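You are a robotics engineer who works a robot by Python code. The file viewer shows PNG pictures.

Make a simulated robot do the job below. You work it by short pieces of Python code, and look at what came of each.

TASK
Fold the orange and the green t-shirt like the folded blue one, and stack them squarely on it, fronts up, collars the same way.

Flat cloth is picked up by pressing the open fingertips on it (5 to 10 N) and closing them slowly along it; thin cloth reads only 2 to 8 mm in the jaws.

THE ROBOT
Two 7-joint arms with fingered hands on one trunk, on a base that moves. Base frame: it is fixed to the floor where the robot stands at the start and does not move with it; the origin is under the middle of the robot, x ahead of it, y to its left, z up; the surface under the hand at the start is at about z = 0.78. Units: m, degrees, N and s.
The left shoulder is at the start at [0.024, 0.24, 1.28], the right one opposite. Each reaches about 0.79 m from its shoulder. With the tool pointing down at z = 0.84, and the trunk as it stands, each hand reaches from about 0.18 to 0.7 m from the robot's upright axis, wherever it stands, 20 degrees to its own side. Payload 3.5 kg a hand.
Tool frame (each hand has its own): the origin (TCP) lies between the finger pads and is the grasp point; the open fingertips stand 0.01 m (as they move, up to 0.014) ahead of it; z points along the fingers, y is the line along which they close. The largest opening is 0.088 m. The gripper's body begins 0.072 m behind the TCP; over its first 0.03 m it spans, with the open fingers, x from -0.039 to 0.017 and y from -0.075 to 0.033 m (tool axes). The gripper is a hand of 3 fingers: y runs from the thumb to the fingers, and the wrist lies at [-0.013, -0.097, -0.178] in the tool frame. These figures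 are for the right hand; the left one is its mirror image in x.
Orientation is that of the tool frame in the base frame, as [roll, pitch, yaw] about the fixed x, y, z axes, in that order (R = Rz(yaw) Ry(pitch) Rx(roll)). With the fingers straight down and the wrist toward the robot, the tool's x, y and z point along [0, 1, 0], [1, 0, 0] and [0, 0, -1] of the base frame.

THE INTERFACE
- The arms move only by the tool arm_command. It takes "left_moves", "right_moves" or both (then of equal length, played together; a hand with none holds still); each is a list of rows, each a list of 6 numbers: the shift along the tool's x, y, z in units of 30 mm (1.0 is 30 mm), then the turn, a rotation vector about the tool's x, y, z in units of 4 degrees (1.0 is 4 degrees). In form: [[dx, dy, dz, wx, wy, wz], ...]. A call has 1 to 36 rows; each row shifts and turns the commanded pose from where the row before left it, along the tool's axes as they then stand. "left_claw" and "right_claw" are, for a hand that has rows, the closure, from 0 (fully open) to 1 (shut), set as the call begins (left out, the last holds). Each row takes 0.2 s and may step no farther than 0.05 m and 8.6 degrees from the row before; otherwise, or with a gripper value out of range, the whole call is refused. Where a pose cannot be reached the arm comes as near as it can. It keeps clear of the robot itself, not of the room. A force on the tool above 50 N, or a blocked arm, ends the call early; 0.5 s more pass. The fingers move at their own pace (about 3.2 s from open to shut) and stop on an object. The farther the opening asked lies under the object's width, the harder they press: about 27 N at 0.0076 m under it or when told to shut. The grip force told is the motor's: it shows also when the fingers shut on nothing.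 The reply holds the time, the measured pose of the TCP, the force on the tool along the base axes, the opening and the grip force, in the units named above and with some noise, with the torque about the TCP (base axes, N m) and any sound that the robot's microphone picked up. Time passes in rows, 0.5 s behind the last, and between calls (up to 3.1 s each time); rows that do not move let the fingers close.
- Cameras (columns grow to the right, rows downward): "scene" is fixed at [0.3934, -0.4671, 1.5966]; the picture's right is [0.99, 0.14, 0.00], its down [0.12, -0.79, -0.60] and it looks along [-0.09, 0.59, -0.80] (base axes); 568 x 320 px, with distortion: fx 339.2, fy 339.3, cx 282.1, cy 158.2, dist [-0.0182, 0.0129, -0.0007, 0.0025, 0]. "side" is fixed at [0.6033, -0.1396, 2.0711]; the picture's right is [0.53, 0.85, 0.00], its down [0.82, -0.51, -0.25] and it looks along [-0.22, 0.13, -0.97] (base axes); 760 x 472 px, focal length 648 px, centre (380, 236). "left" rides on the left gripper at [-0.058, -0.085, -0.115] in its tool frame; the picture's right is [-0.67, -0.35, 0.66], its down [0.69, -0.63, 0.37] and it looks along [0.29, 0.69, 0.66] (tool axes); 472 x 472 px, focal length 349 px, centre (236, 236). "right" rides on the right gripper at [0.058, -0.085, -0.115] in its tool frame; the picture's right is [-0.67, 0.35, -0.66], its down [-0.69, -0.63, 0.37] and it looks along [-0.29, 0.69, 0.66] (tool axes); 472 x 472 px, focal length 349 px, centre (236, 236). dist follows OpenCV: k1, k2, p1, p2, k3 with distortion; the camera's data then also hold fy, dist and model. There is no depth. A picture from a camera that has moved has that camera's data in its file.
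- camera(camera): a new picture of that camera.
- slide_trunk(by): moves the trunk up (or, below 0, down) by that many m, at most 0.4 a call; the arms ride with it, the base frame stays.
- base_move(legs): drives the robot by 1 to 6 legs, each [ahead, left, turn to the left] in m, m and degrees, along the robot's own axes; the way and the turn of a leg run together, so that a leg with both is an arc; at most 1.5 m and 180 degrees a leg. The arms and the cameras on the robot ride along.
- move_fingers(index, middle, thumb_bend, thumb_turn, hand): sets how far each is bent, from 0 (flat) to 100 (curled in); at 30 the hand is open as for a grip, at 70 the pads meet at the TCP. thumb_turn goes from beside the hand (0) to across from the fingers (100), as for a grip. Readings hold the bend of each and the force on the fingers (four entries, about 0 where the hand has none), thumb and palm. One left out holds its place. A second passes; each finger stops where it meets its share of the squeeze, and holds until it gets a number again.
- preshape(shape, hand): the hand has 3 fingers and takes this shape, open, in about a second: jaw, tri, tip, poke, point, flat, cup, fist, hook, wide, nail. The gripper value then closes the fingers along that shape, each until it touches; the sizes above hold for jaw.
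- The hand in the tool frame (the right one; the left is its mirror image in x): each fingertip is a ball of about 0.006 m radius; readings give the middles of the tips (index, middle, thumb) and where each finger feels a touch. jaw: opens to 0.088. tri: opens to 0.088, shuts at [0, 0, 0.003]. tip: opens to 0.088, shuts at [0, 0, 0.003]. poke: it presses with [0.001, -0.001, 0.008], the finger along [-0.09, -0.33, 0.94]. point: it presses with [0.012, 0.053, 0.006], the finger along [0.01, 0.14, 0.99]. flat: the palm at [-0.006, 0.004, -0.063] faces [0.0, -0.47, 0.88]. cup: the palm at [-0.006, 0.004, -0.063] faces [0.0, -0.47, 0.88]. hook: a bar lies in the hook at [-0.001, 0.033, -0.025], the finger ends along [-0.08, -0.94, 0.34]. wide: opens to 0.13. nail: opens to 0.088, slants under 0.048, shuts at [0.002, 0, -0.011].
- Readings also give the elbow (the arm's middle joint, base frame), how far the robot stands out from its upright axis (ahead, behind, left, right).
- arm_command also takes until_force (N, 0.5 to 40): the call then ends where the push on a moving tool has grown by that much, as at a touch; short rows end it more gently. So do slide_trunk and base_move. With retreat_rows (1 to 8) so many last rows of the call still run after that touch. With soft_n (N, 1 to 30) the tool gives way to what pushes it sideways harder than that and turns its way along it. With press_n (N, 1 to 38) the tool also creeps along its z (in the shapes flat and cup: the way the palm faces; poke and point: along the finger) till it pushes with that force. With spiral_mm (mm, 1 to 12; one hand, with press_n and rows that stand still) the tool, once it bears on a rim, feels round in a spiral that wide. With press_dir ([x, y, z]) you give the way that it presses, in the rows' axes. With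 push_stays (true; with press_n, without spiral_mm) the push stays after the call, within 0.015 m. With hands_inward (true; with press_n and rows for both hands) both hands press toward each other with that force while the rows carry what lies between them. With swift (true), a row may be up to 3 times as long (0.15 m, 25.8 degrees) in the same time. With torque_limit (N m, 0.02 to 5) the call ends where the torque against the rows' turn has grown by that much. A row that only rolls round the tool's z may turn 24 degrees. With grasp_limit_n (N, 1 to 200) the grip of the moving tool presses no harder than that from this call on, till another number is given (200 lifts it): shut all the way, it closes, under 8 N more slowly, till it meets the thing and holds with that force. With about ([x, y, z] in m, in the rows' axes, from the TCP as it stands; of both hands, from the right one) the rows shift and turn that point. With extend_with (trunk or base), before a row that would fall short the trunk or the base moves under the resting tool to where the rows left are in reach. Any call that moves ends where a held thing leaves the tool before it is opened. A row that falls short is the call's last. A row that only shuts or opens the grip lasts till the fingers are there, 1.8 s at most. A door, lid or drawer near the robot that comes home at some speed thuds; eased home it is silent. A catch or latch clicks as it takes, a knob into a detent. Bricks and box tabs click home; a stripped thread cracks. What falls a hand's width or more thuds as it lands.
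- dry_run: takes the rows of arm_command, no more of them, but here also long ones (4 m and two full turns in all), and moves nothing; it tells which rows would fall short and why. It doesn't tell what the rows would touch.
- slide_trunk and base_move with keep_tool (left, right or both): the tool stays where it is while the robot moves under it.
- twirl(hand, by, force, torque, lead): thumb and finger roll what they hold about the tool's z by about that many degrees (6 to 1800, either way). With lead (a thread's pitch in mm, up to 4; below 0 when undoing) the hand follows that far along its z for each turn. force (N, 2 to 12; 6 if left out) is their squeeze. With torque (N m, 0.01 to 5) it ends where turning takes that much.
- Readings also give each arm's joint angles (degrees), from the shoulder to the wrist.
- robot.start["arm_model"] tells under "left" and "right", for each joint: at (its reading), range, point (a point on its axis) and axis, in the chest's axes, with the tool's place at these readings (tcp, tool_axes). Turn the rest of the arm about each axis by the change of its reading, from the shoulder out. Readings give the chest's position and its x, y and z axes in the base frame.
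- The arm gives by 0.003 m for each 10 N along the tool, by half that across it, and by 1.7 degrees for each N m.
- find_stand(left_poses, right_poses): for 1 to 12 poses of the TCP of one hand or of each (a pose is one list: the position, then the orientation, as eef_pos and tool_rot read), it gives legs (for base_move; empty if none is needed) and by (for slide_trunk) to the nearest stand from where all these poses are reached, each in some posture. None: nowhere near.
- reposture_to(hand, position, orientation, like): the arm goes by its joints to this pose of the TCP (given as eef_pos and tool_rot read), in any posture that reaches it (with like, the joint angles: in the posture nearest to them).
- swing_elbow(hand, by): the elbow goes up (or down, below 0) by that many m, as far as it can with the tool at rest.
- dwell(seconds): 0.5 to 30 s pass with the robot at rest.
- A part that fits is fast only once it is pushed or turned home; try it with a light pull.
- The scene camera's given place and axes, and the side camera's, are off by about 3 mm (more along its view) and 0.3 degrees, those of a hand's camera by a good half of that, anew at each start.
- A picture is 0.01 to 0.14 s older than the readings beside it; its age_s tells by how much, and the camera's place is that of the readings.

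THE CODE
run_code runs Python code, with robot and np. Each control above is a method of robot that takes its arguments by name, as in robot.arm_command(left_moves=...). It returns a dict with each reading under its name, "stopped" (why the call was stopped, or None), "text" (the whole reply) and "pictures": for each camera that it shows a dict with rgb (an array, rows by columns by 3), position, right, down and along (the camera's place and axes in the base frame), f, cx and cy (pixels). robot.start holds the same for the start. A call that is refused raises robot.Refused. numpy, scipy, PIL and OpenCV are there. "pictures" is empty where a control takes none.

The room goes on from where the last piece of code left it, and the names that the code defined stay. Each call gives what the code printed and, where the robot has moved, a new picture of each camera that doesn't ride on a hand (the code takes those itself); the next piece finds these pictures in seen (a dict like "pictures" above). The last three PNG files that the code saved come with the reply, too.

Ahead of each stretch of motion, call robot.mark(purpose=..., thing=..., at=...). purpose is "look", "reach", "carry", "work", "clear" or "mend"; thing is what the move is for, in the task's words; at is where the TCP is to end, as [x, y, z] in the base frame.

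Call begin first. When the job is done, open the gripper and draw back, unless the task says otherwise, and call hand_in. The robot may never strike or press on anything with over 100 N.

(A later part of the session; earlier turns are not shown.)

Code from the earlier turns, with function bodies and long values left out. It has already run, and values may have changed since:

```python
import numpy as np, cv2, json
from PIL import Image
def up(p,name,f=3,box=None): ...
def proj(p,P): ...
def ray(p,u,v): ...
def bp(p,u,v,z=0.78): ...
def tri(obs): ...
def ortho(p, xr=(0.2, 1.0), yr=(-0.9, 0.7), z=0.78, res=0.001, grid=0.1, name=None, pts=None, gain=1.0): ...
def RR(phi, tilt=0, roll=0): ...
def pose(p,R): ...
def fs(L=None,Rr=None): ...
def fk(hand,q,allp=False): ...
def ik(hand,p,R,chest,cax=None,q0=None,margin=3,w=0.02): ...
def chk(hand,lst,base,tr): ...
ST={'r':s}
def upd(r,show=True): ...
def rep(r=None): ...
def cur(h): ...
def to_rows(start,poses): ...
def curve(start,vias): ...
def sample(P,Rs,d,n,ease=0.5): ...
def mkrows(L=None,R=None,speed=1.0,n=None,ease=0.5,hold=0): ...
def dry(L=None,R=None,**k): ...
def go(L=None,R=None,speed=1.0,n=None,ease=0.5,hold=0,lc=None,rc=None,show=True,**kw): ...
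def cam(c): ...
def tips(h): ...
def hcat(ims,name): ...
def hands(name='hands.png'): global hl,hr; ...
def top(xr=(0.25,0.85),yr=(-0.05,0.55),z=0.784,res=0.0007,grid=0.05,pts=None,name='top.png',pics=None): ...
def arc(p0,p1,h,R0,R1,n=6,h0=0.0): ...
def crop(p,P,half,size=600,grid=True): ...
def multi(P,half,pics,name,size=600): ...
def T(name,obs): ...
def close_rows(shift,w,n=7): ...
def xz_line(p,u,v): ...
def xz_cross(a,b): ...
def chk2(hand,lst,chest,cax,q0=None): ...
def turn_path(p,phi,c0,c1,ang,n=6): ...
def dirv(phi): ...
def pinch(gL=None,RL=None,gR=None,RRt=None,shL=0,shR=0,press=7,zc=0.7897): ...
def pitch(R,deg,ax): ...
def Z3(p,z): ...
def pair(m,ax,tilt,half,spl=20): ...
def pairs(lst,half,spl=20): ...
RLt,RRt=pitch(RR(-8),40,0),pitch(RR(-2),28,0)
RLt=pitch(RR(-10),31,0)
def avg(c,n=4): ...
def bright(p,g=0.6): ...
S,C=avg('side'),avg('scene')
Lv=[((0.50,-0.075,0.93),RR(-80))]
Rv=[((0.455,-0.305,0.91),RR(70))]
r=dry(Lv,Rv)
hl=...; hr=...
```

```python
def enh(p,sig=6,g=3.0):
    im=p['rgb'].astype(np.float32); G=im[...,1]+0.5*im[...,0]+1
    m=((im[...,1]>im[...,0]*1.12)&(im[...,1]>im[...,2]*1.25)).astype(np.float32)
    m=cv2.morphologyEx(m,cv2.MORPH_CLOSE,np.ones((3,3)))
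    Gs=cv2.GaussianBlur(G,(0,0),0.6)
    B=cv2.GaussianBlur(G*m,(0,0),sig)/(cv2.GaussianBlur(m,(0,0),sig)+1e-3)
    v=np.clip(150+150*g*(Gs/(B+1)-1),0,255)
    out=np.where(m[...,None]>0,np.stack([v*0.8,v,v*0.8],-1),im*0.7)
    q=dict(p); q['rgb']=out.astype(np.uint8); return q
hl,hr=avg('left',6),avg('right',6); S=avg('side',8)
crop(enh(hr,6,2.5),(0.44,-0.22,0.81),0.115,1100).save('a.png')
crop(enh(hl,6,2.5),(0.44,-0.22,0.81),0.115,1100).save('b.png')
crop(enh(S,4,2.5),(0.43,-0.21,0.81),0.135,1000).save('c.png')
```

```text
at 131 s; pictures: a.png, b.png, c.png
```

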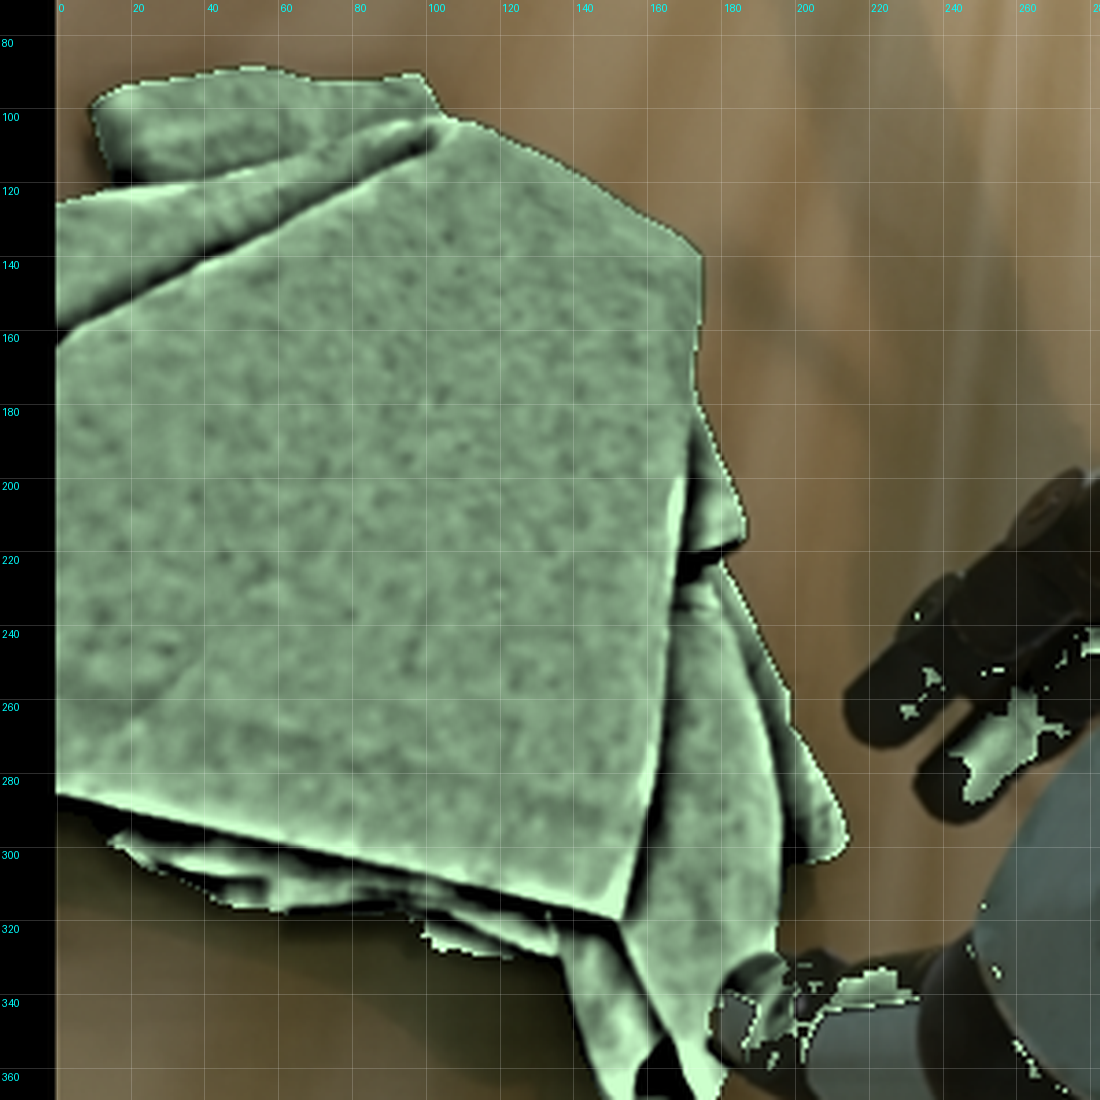

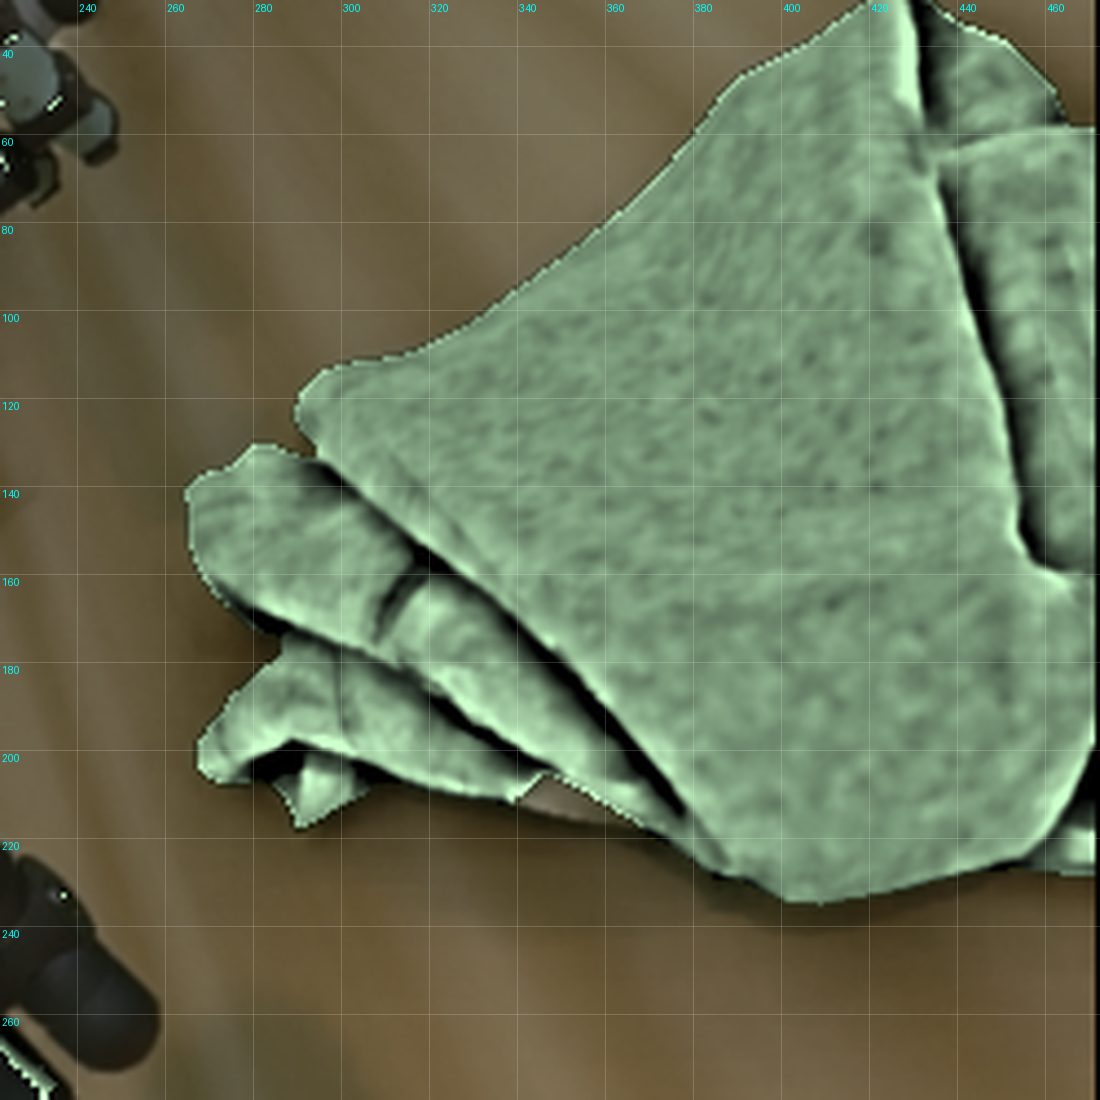

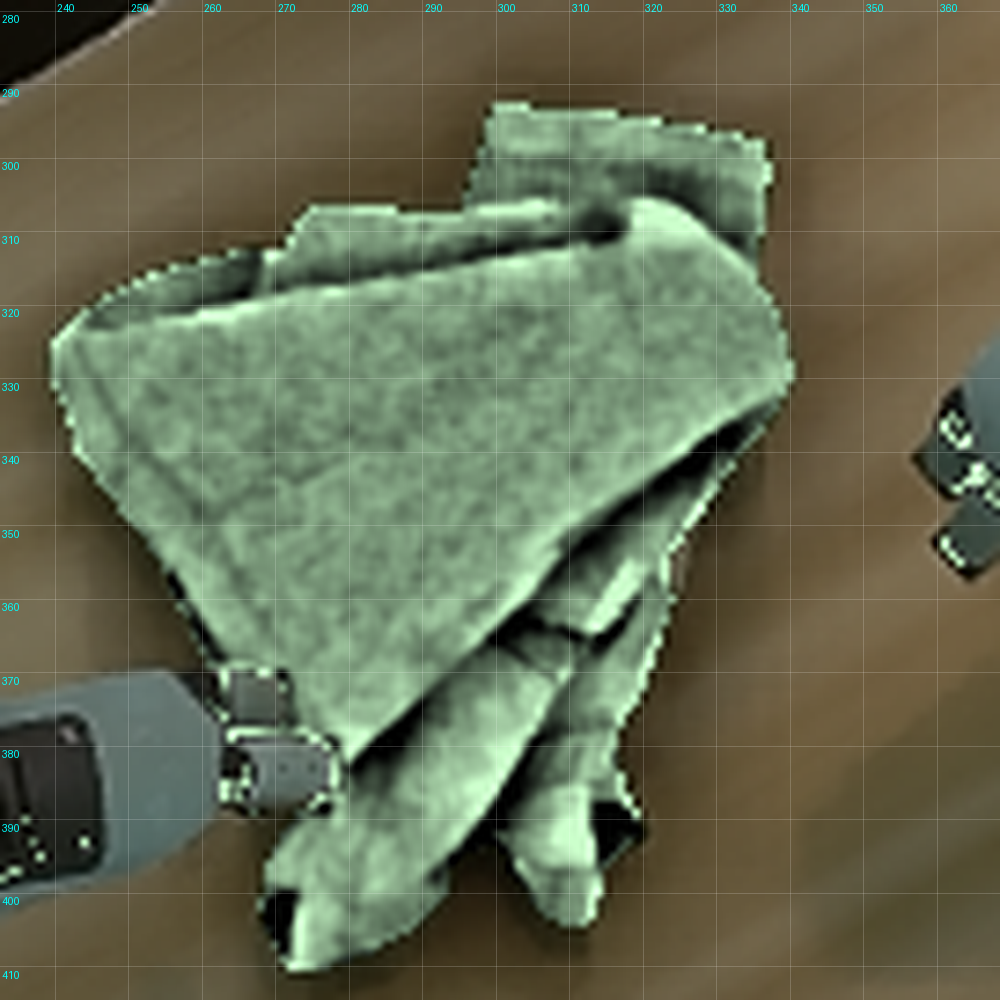

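```python
T('cuff1 opening',[(S,271,404),(hr,164,359)])
T('cuff2 corner a',[(S,337,298),(hr,97,91),(C,296,235.5)])
T('cuff2 corner b',[(S,300,292.5),(hr,10,99),(C,273.5,255)])
T('hem fold',[(hr,152,319),(hl,290,119),(C,327,317)])
Lv=[((0.42,-0.075,0.89),RR(-62)),((0.365,-0.105,0.845),RR(-48))]; Rv=[((0.48,-0.325,0.885),RR(70)),((0.505,-0.33,0.855),RR(70))]
r=dry(Lv+[((0.372,-0.118,0.79),RR(-48))],Rv+[((0.5,-0.31,0.79),RR(70))])
```

```text
cuff1 opening [ 0.4896 -0.3098  0.8085] [[0.5, -1.0], [0.9, 3.0]]
cuff2 corner a [ 0.379  -0.1032  0.7882] [[-1.2, -0.2], [-2.4, 1.3], [1.2, -1.2]]
cuff2 corner b [ 0.3308 -0.1604  0.7855] [[-1.0, 0.3], [-6.1, 0.5], [1.6, -1.6]]
hem fold [ 0.4636 -0.2939  0.8253] [[-3.1, 3.3], [-1.3, 0.1], [0.1, -1.4]]
DRY every row is in reach
left fingertips at the last pose, as now bent (base frame): [[0.382, -0.137, 0.787], [0.393, -0.127, 0.787], [0.357, -0.101, 0.787]]
right fingertips at the last pose, as now bent (base frame): [[0.503, -0.288, 0.787], [0.516, -0.294, 0.787], [0.492, -0.331, 0.788]]
at 131 s; pictures: scene, side
```

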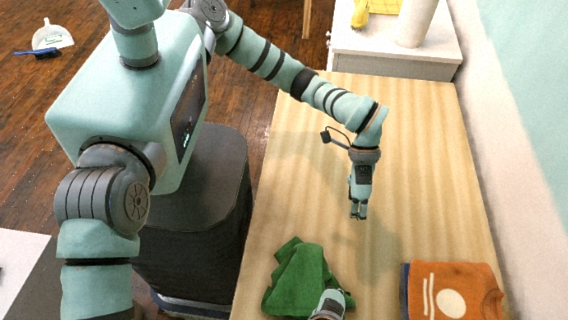

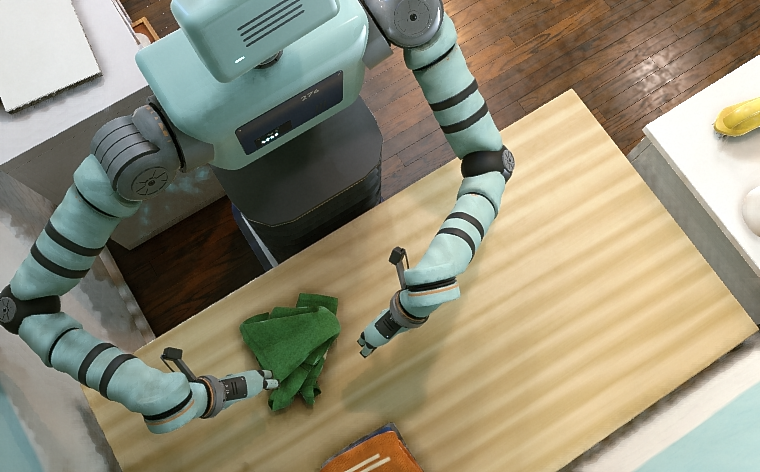

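```python
robot.mark(purpose='reach',thing='green t-shirt',at=[0.505,-0.33,0.855])
go(Lv,Rv); print(ST['r']['stands out'])
hl,hr=avg('left',4),avg('right',4); up(bright(hl),'a.png',2.4); up(bright(hr),'b.png',2.4)
hcat([Image.fromarray(enh(p,8,2.5)['rgb']).resize((944,944),Image.LANCZOS) for p in (hl,hr)],'c.png')
```

```text
t 132.2 stopped None base [0.0541, -0.0181, 0.2] chest [0.0587, -0.0191, 1.1677]
  left [0.3648, -0.1047, 0.8448] [-179.9, 0.1, 42.3] F [-0.1, -0.4, 0.1] w 0.0299 gf 0.0 elb [0.261, 0.235, 0.906] q [35, 10, -59, 119, 47, -106, 64]
  right [0.5048, -0.3301, 0.8554] [-179.9, 0.0, 159.9] F [-3.0, 1.4, 1.2] w 0.0315 gf 0.0 elb [0.205, -0.503, 1.02] q [23, 59, -15, 97, 114, -86, -27]
[0.49, 0.24, 0.32, 0.56]
at 132 s; pictures: scene, side, a.png, b.png, c.png
```

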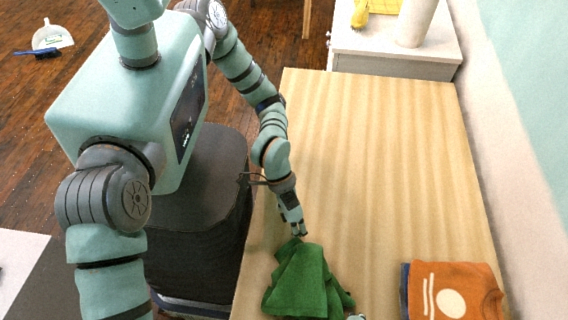

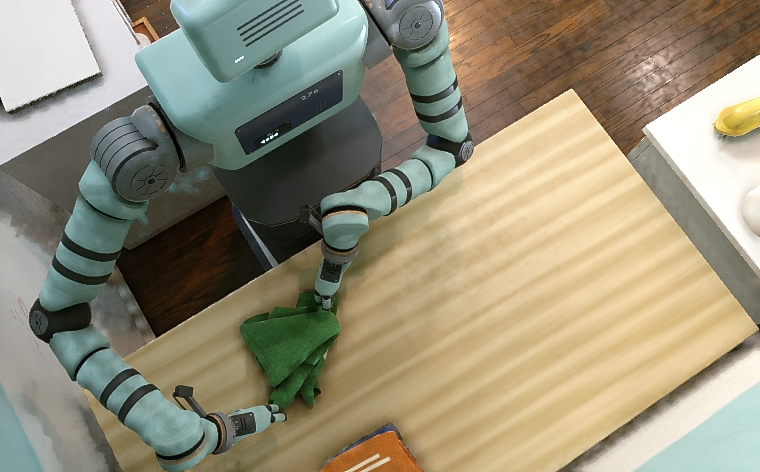

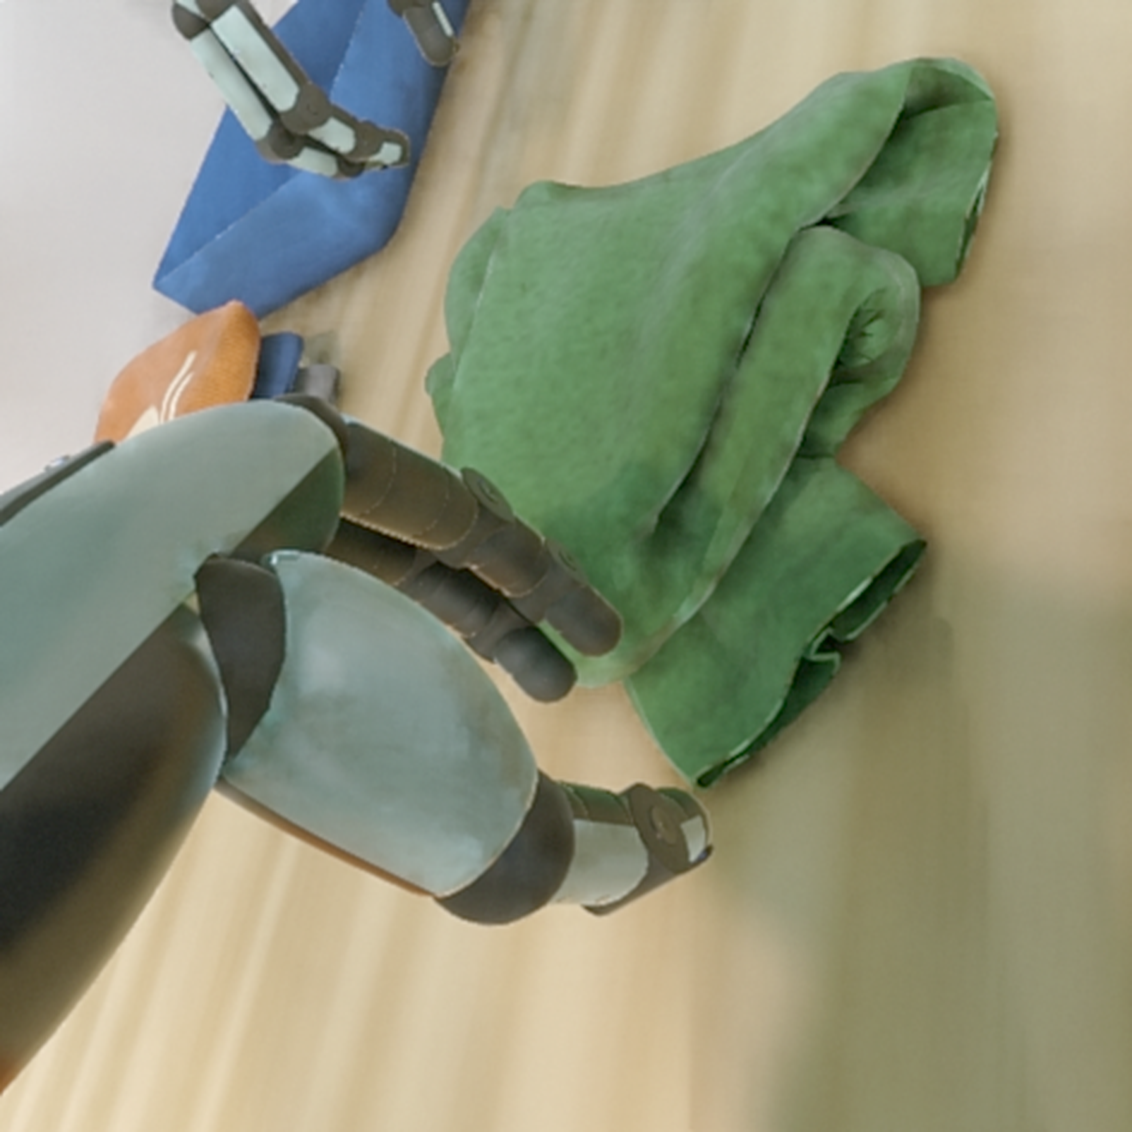

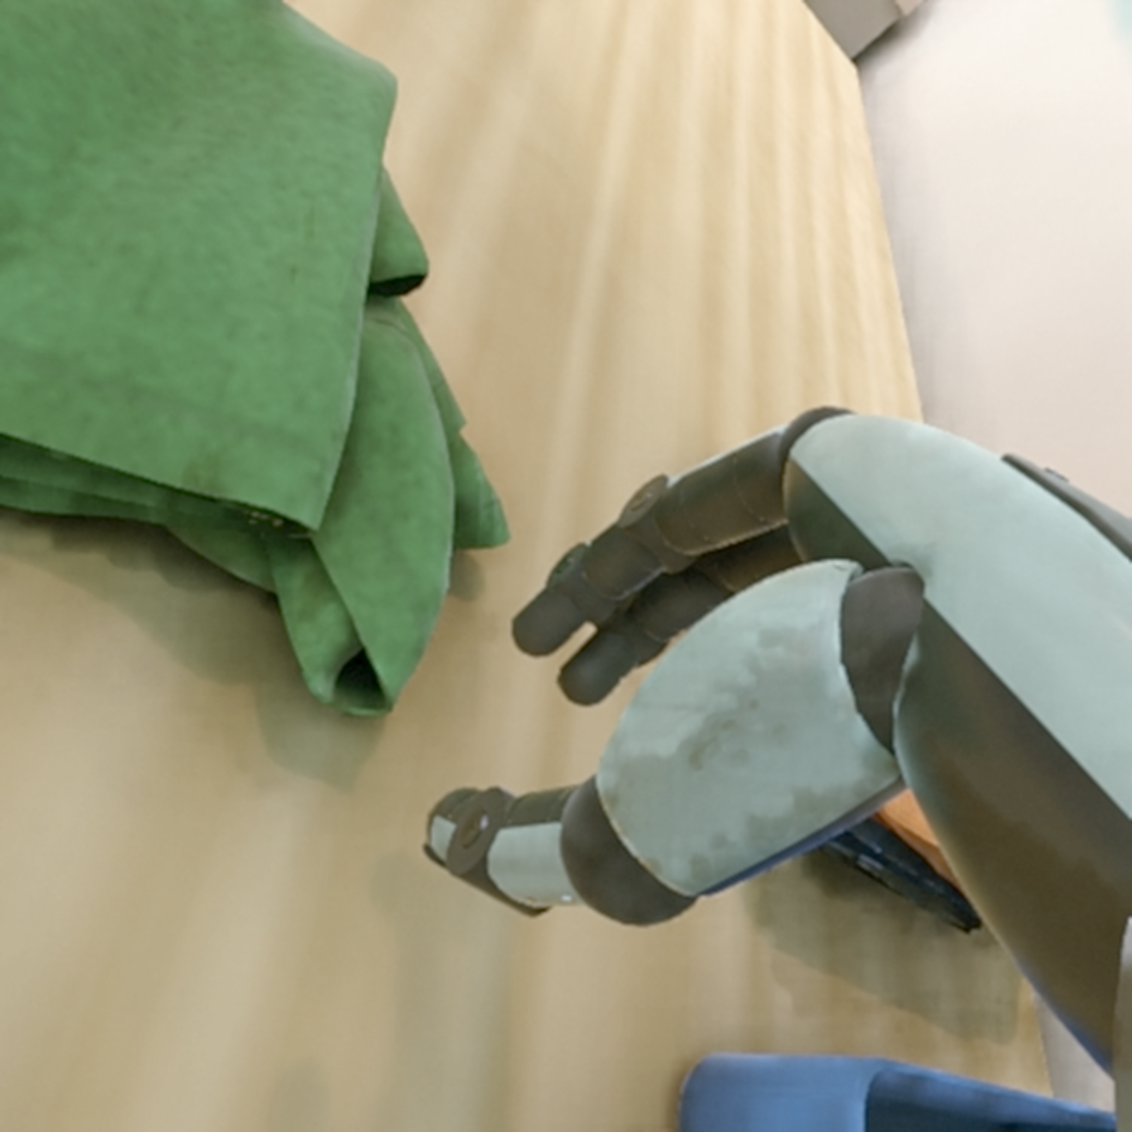

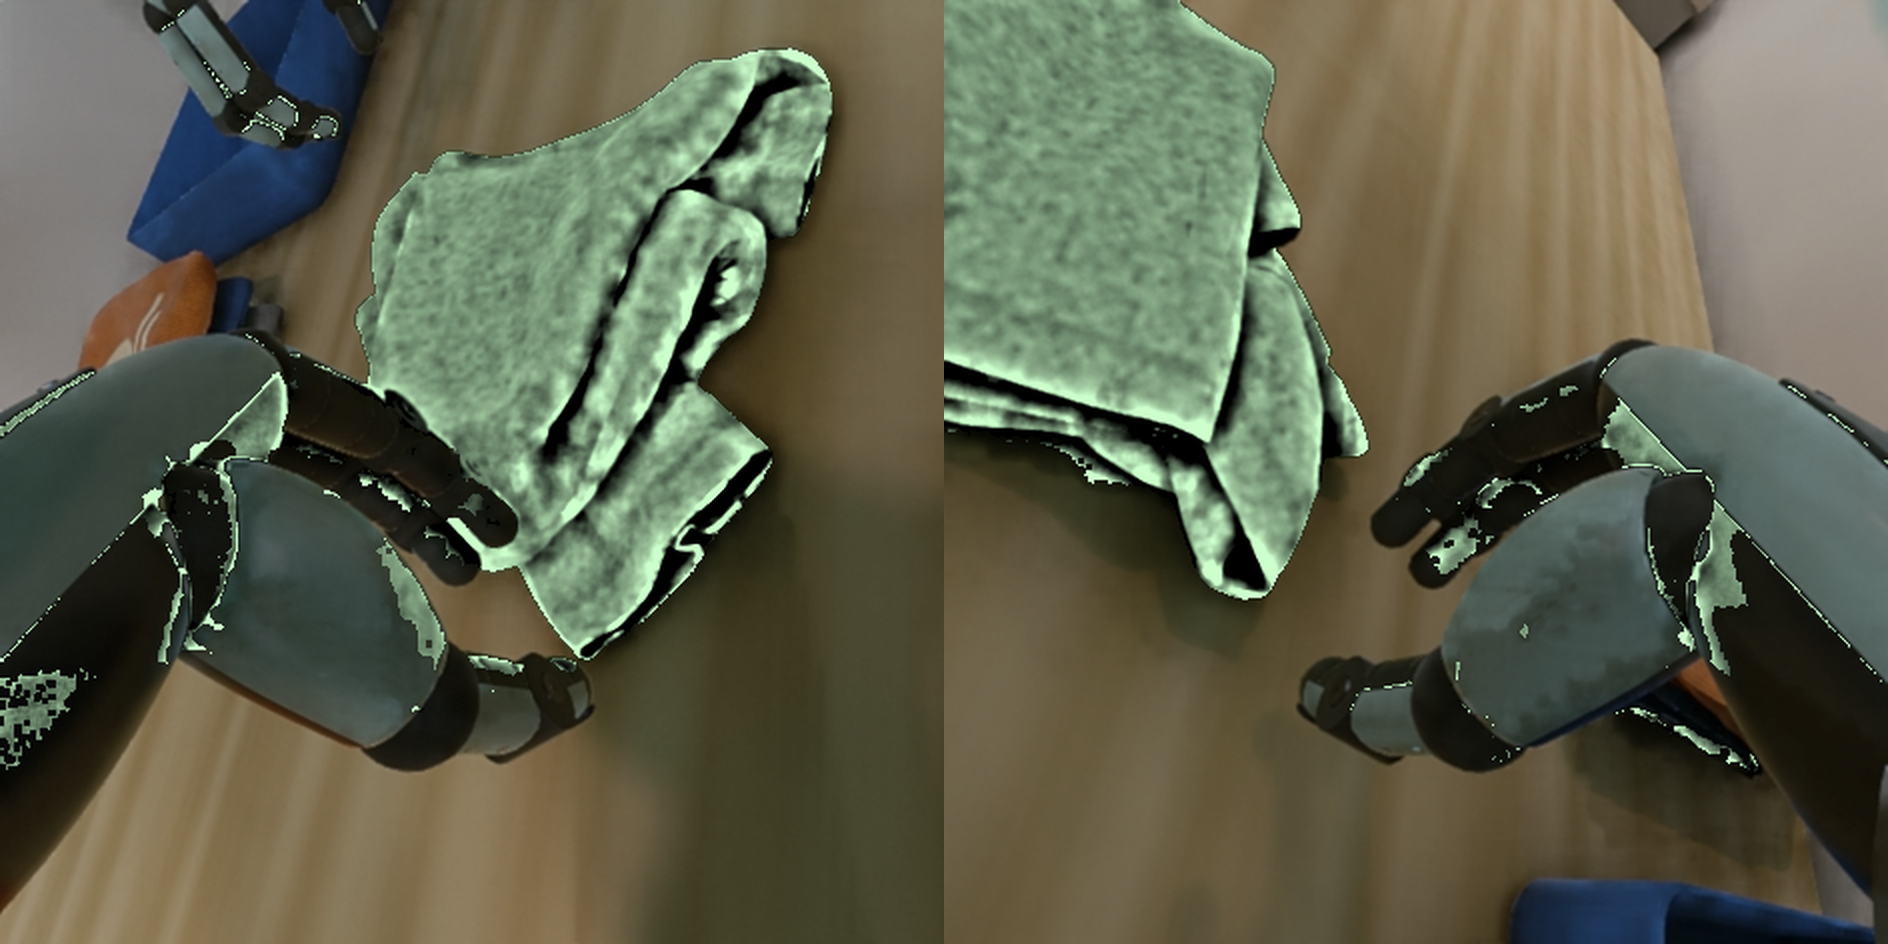

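```python
ca=bp(hl,704/2.4,783/2.4,0.785); cb=bp(hl,924/2.4,541/2.4,0.785); print(ca,cb, bp(hr,385/2.4,710/2.4,0.80),bp(hr,335/2.4,705/2.4,0.80))
u=(cb-ca)/np.linalg.norm(cb-ca); n_=np.array([-u[1],u[0],0]); print(u,n_)
gL=ca+0.014*u+0.012*n_; gR=np.array([0.488,-0.305,0])
RLg,RRg=RR(-42),RR(75)
go([(Z3(gL-0.008*n_,0.815),RLg)],[(Z3(gR,0.825),RRg)],n=4,lc=0.78,rc=0.68,show=False)
robot.mark(purpose='work',thing='green t-shirt',at=Z3(gR,0.792).tolist())
pinch(gL,RLg,gR,RRg,0.002,0.004,press=6,zc=0.7905); hands()
```

```text
[ 0.38169225 -0.10349384  0.785     ] [ 0.33278899 -0.16177063  0.785     ] [ 0.5033094  -0.31284199  0.8       ] [ 0.49097243 -0.31618774  0.8       ]
[-0.64281249 -0.76602357  0.        ] [ 0.76602357 -0.64281249  0.        ]
t 134.7 stopped None base [0.054, -0.0181, 0.2] chest [0.0576, -0.0184, 1.1679]
  left [0.3811, -0.1212, 0.7927] [179.8, 0.1, 47.8] F [0.7, 1.3, 4.6] w 0.02 gf 0.1 elb [0.254, 0.227, 0.902] q [34, 9, -62, 108, 36, -94, 64]
  right [0.4885, -0.3046, 0.7923] [180.0, 0.4, 165.1] F [-4.0, 2.3, 5.6] w 0.0291 gf 0.0 elb [0.198, -0.481, 0.985] q [21, 52, -18, 94, 108, -83, -36]
t 138.6 stopped None base [0.054, -0.0181, 0.2] chest [0.0567, -0.0183, 1.1679]
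  left [0.3822, -0.1231, 0.7923] [179.9, 0.1, 47.8] F [2.7, 6.7, 6.0] w 0.0 gf 27.2 elb [0.255, 0.2239, 0.903] q [35, 8, -62, 107, 36, -94, 64]
  right [0.4894, -0.3008, 0.7899] [-179.9, 0.5, 165.1] F [-2.3, 0.0, 8.3] w 0.0 gf 27.0 elb [0.2, -0.479, 0.983] q [21, 52, -19, 94, 108, -82, -36]
at 139 s; pictures: scene, side, hands.png
```

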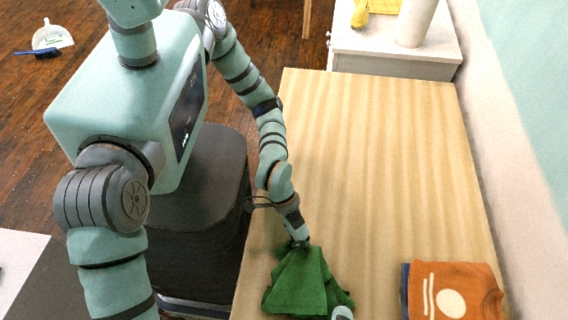

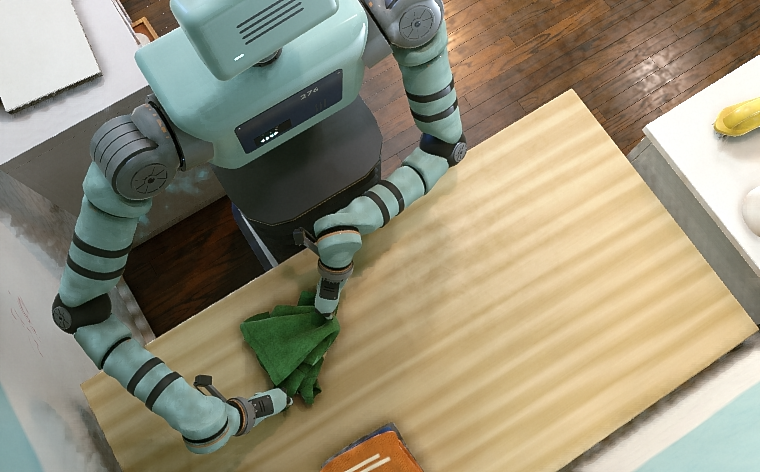

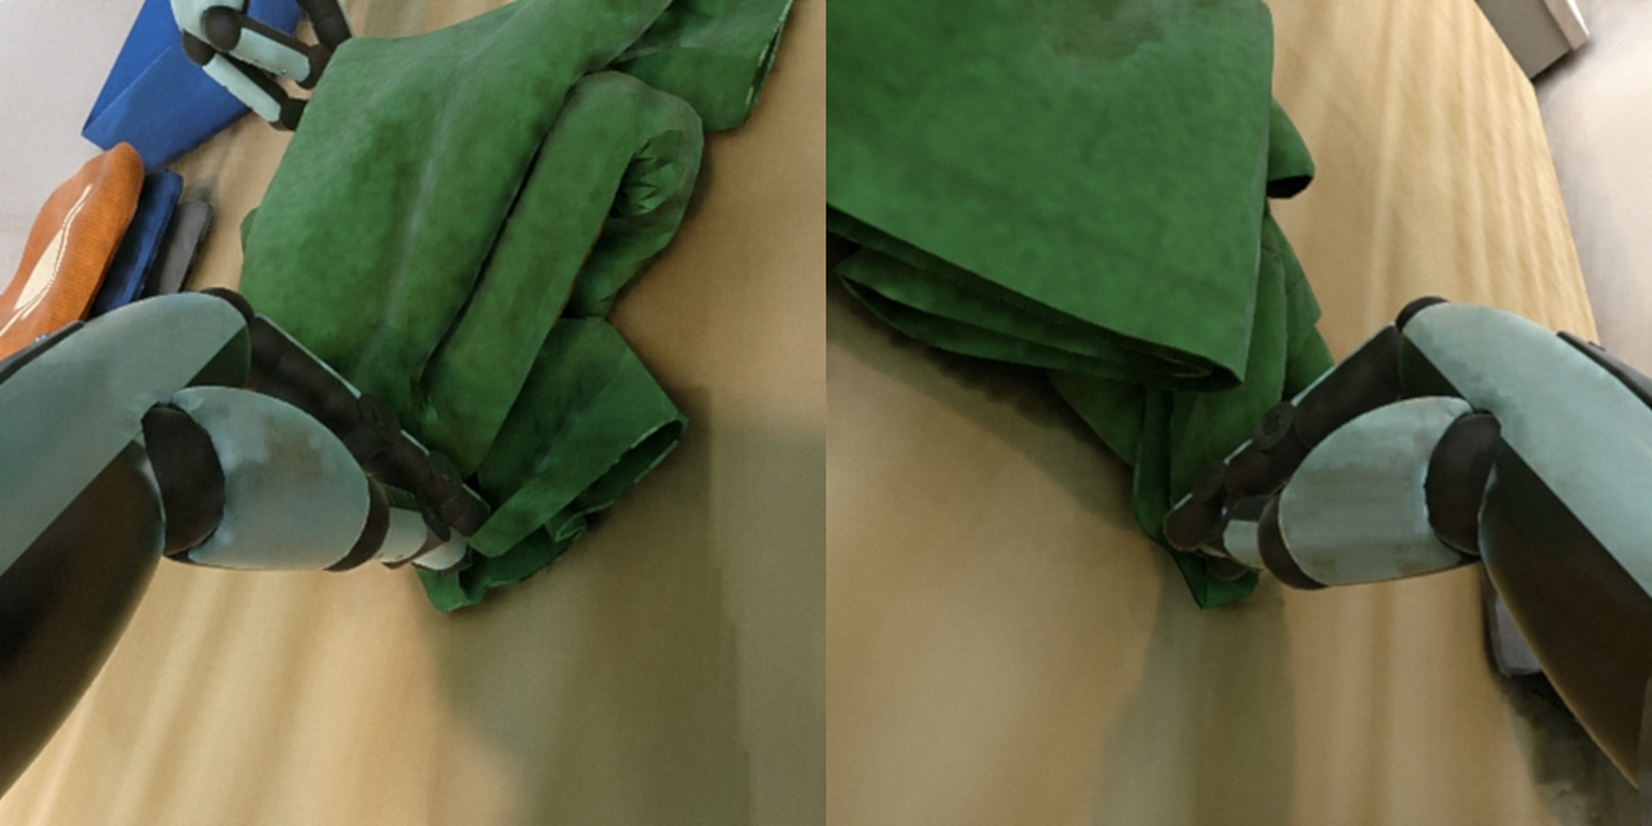

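```python
r=ST['r']; print(r['text'])
hcat([crop(bright(hl),cur('left')[0],0.05,800,False),crop(bright(hr),cur('right')[0],0.05,800,False)],'a.png')
```

```text
t: 138.6
left_eef_pos: [0.3822, -0.1231, 0.7923]
left_tool_rot: [179.9, 0.1, 47.8]
left_contact_force: [2.7, 6.7, 6.0]
left_mean force: [-0.53, 1.28, 5.53]
left_moment: [-0.55, 0.03, -0.04]
left_gripper_width: 0.0
left_finger_force: 27.2
left_shape: jaw
left_bend: [71.0, 71.0, 70.0, 100.0]
left_finger forces: [0.0, 0.0, 0.0, 0.0, 0.1, 0.1]
left_fingertips: [[-0.0057, 0.0001, 0.0035], [0.0099, 0.0015, 0.0045], [0.0027, -0.0038, 0.0027]]
left_joint angles: [34.7, 8.5, -62.2, 107.4, 35.8, -94.1, 64.3]
left_elbow: [0.255, 0.2239, 0.903]
right_eef_pos: [0.4894, -0.3008, 0.7899]
right_tool_rot: [-179.9, 0.5, 165.1]
right_contact_force: [-2.3, 0.0, 8.3]
right_mean force: [-2.8, 1.01, 5.25]
right_moment: [-0.46, -0.52, 0.14]
right_gripper_width: 0.0
right_finger_force: 27.0
right_shape: jaw
right_bend: [72.0, 72.0, 70.0, 100.0]
right_finger forces: [0.1, 0.0, 0.0, 0.0, 0.1, 0.0]
right_fingertips: [[0.0057, -0.0026, 0.0015], [-0.009, -0.0013, 0.0023], [-0.0012, 0.0004, 0.0008]]
right_joint angles: [21.0, 51.6, -18.9, 94.3, 107.5, -82.4, -35.8]
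right_elbow: [0.2, -0.479, 0.983]
left joints allow a turn about the tool's z of: [180.0, -30.0]
right joints allow a turn about the tool's z of: [160.0, -210.0]
trunk travel left (down, up): [-0.245, 0.21]
robot x, y, heading: [0.054, -0.0181, 0.2]
stands out: [0.48, 0.24, 0.31, 0.54]
chest position: [0.0567, -0.0183, 1.1679]
chest axes: [[0.993, 0.0033, -0.1185], [-0.0032, 1.0, 0.0009], [0.1185, -0.0005, 0.993]]
at 139 s; pictures: a.png
```

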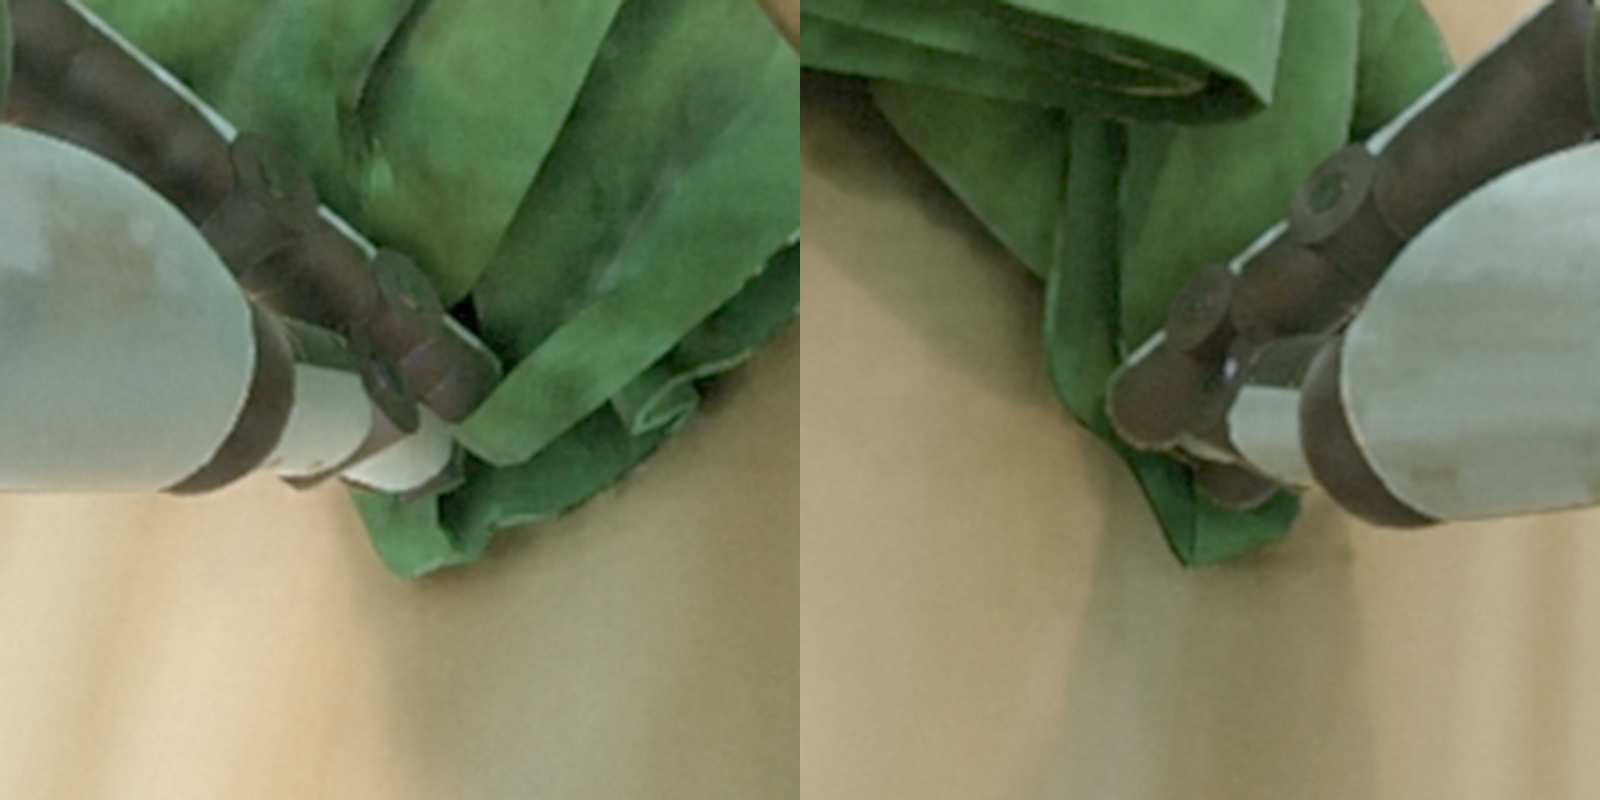

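```python
pl,Rl=cur('left'); pr,Rr=cur('right')
robot.mark(purpose='work',thing='green t-shirt',at=(pr+[0,0,0.05]).tolist())
go([(pl+[-0.005,0.012,0.05],Rl)],[(pr+[0.003,-0.005,0.05],Rr)],n=4); hands(); print(ST['r']['left_fingertips'],ST['r']['right_fingertips'])
```

```text
t 140.2 stopped None base [0.054, -0.0181, 0.2] chest [0.0587, -0.0189, 1.1677]
  left [0.3779, -0.1106, 0.8394] [-180.0, 0.2, 47.8] F [-0.7, 0.4, 1.2] w 0.0 gf 27.0 elb [0.253, 0.221, 0.902] q [34, 8, -58, 116, 43, -107, 67]
  right [0.4927, -0.3068, 0.838] [-179.9, 0.4, 165.1] F [-2.2, 3.7, 1.2] w 0.0 gf 26.5 elb [0.206, -0.496, 1.01] q [23, 57, -18, 99, 113, -85, -30]
[[-0.0049, -0.0012, 0.0035], [0.0089, 0.0027, 0.0042], [0.0033, -0.0019, 0.0032]] [[0.0049, 0.0016, 0.0038], [-0.0095, 0.0009, 0.0026], [-0.0024, -0.0011, 0.0018]]
at 141 s; pictures: scene, side, hands.png
```

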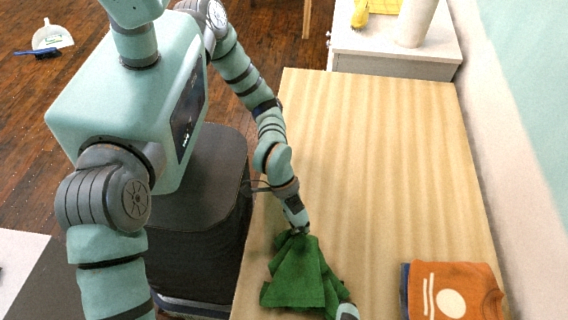

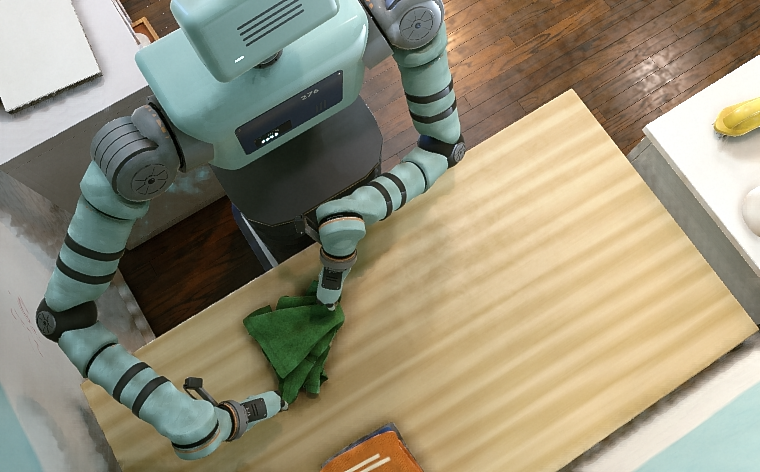

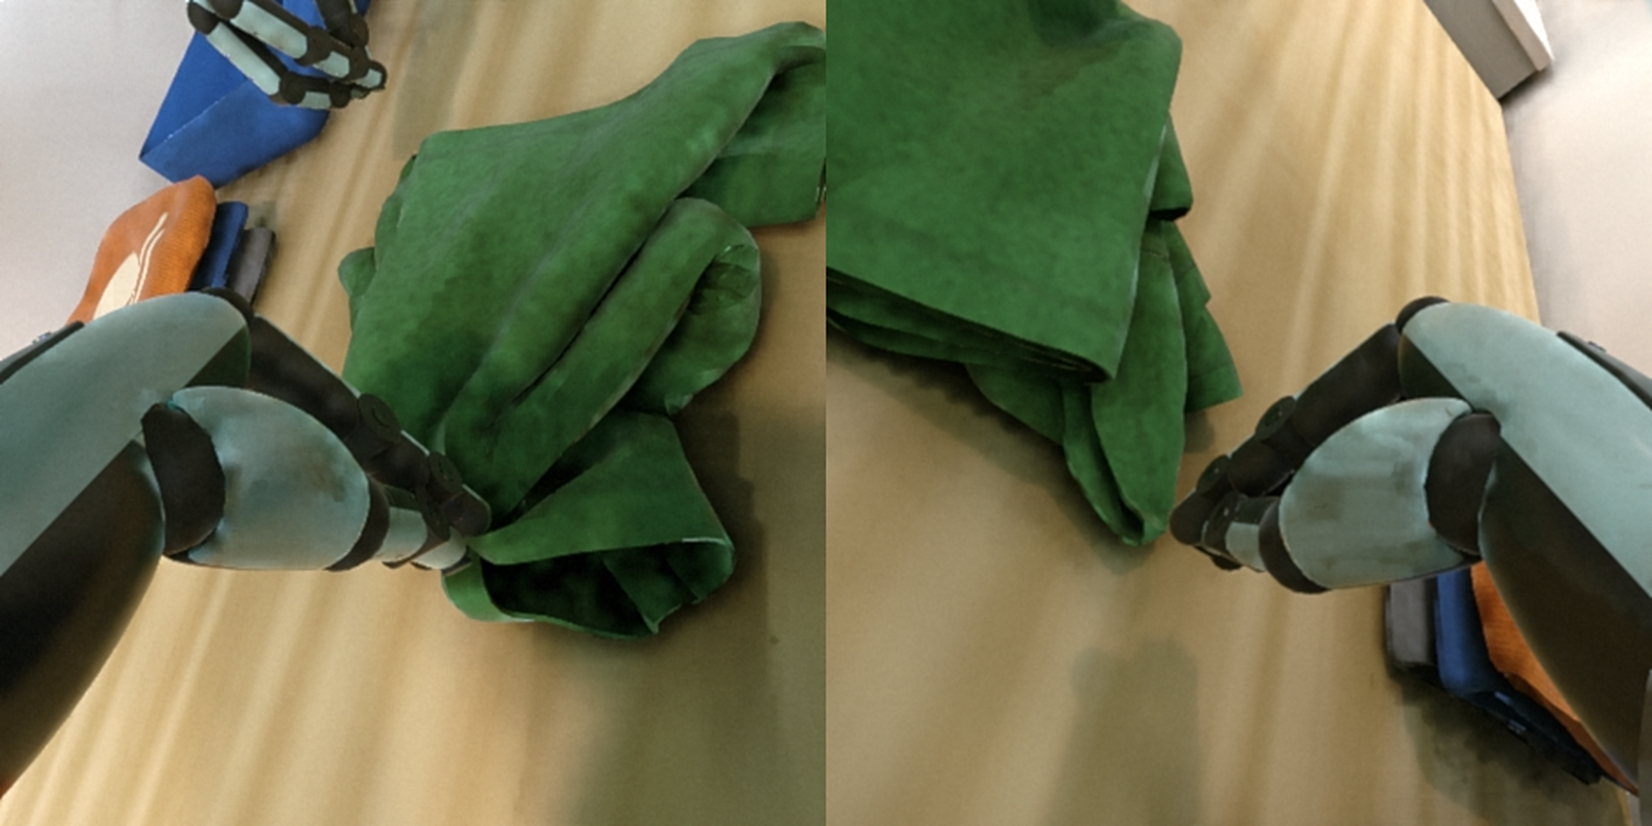

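```python
rep()
hands()
```

```text
t 140.2 stopped None base [0.054, -0.0181, 0.2] chest [0.0587, -0.0189, 1.1677]
  left [0.3779, -0.1106, 0.8394] [-180.0, 0.2, 47.8] F [-0.7, 0.4, 1.2] w 0.0 gf 27.0 elb [0.253, 0.221, 0.902] q [34, 8, -58, 116, 43, -107, 67]
  right [0.4927, -0.3068, 0.838] [-179.9, 0.4, 165.1] F [-2.2, 3.7, 1.2] w 0.0 gf 26.5 elb [0.206, -0.496, 1.01] q [23, 57, -18, 99, 113, -85, -30]
at 143 s; pictures: hands.png
```

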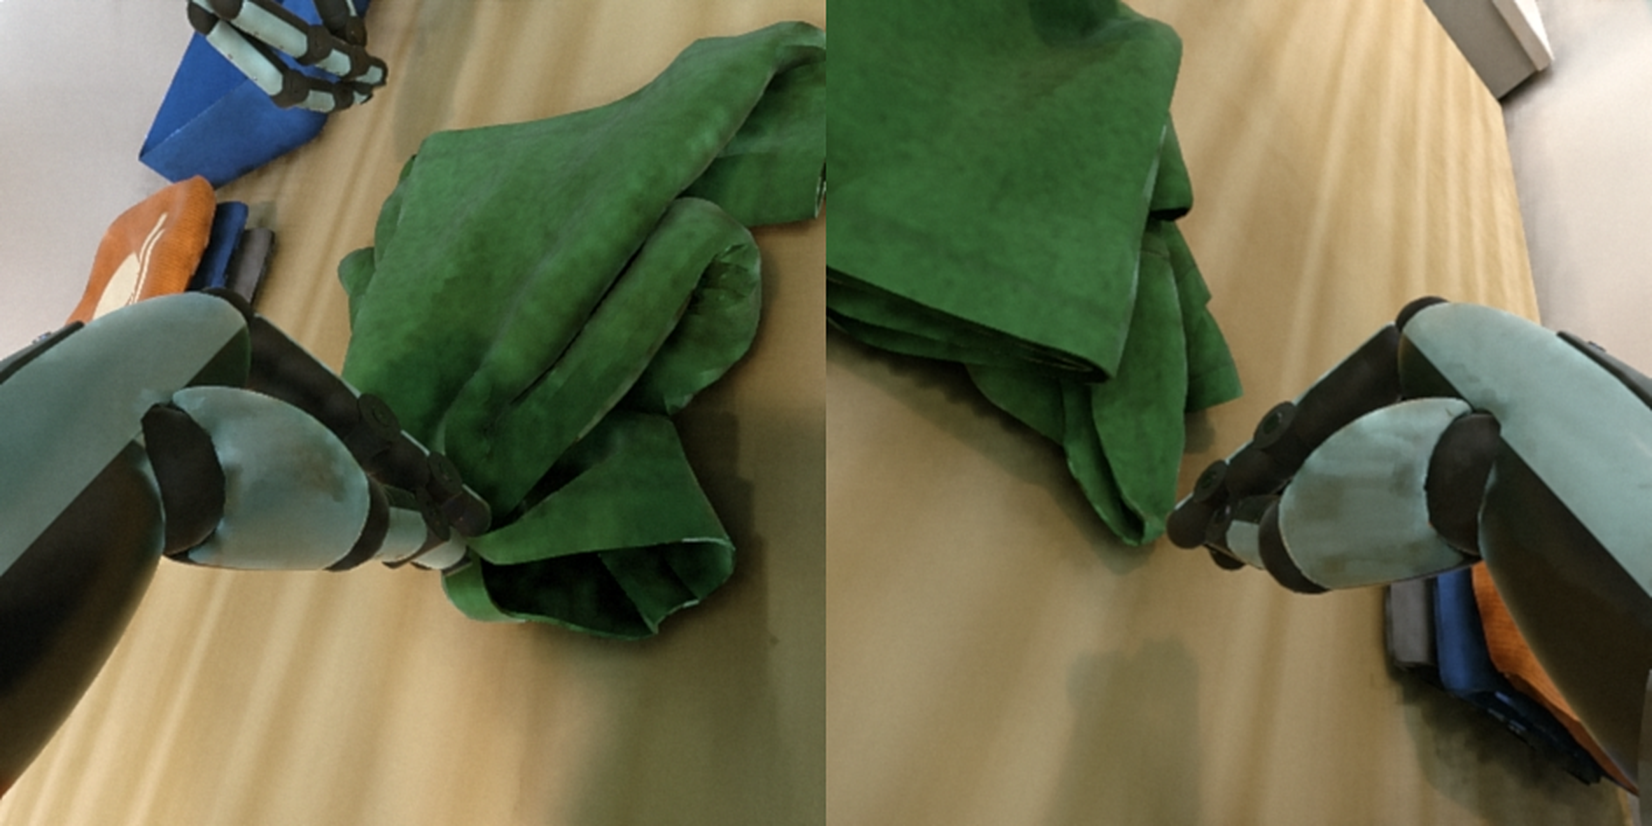

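```python
sd,sc=avg('side',4),avg('scene',4)
hr=avg('right',3); hl=avg('left',3)
multi((0.47,-0.25,0.80),0.13,[sd,sc],'m.png',size=800)
Image.fromarray(np.hstack([sd['rgb'],np.pad(sc['rgb'],((0,152),(0,0),(0,0)))])).save('full.png')
I=crop(hr,(0.49,-0.29,0.80),0.05,900); I.save('hrc.png')
print(tips('left'),tips('right'))
```

```text
[[ 0.37371142 -0.11343291  0.83591713]
 [ 0.3858686  -0.10583139  0.83516896]
 [ 0.37870163 -0.10688737  0.8361885 ]] [[ 0.48840023 -0.30400712  0.8341631 ]
 [ 0.50212815 -0.30838202  0.83546482]
 [ 0.49474772 -0.30848638  0.83621872]]
at 148 s; pictures: m.png, full.png, hrc.png
```

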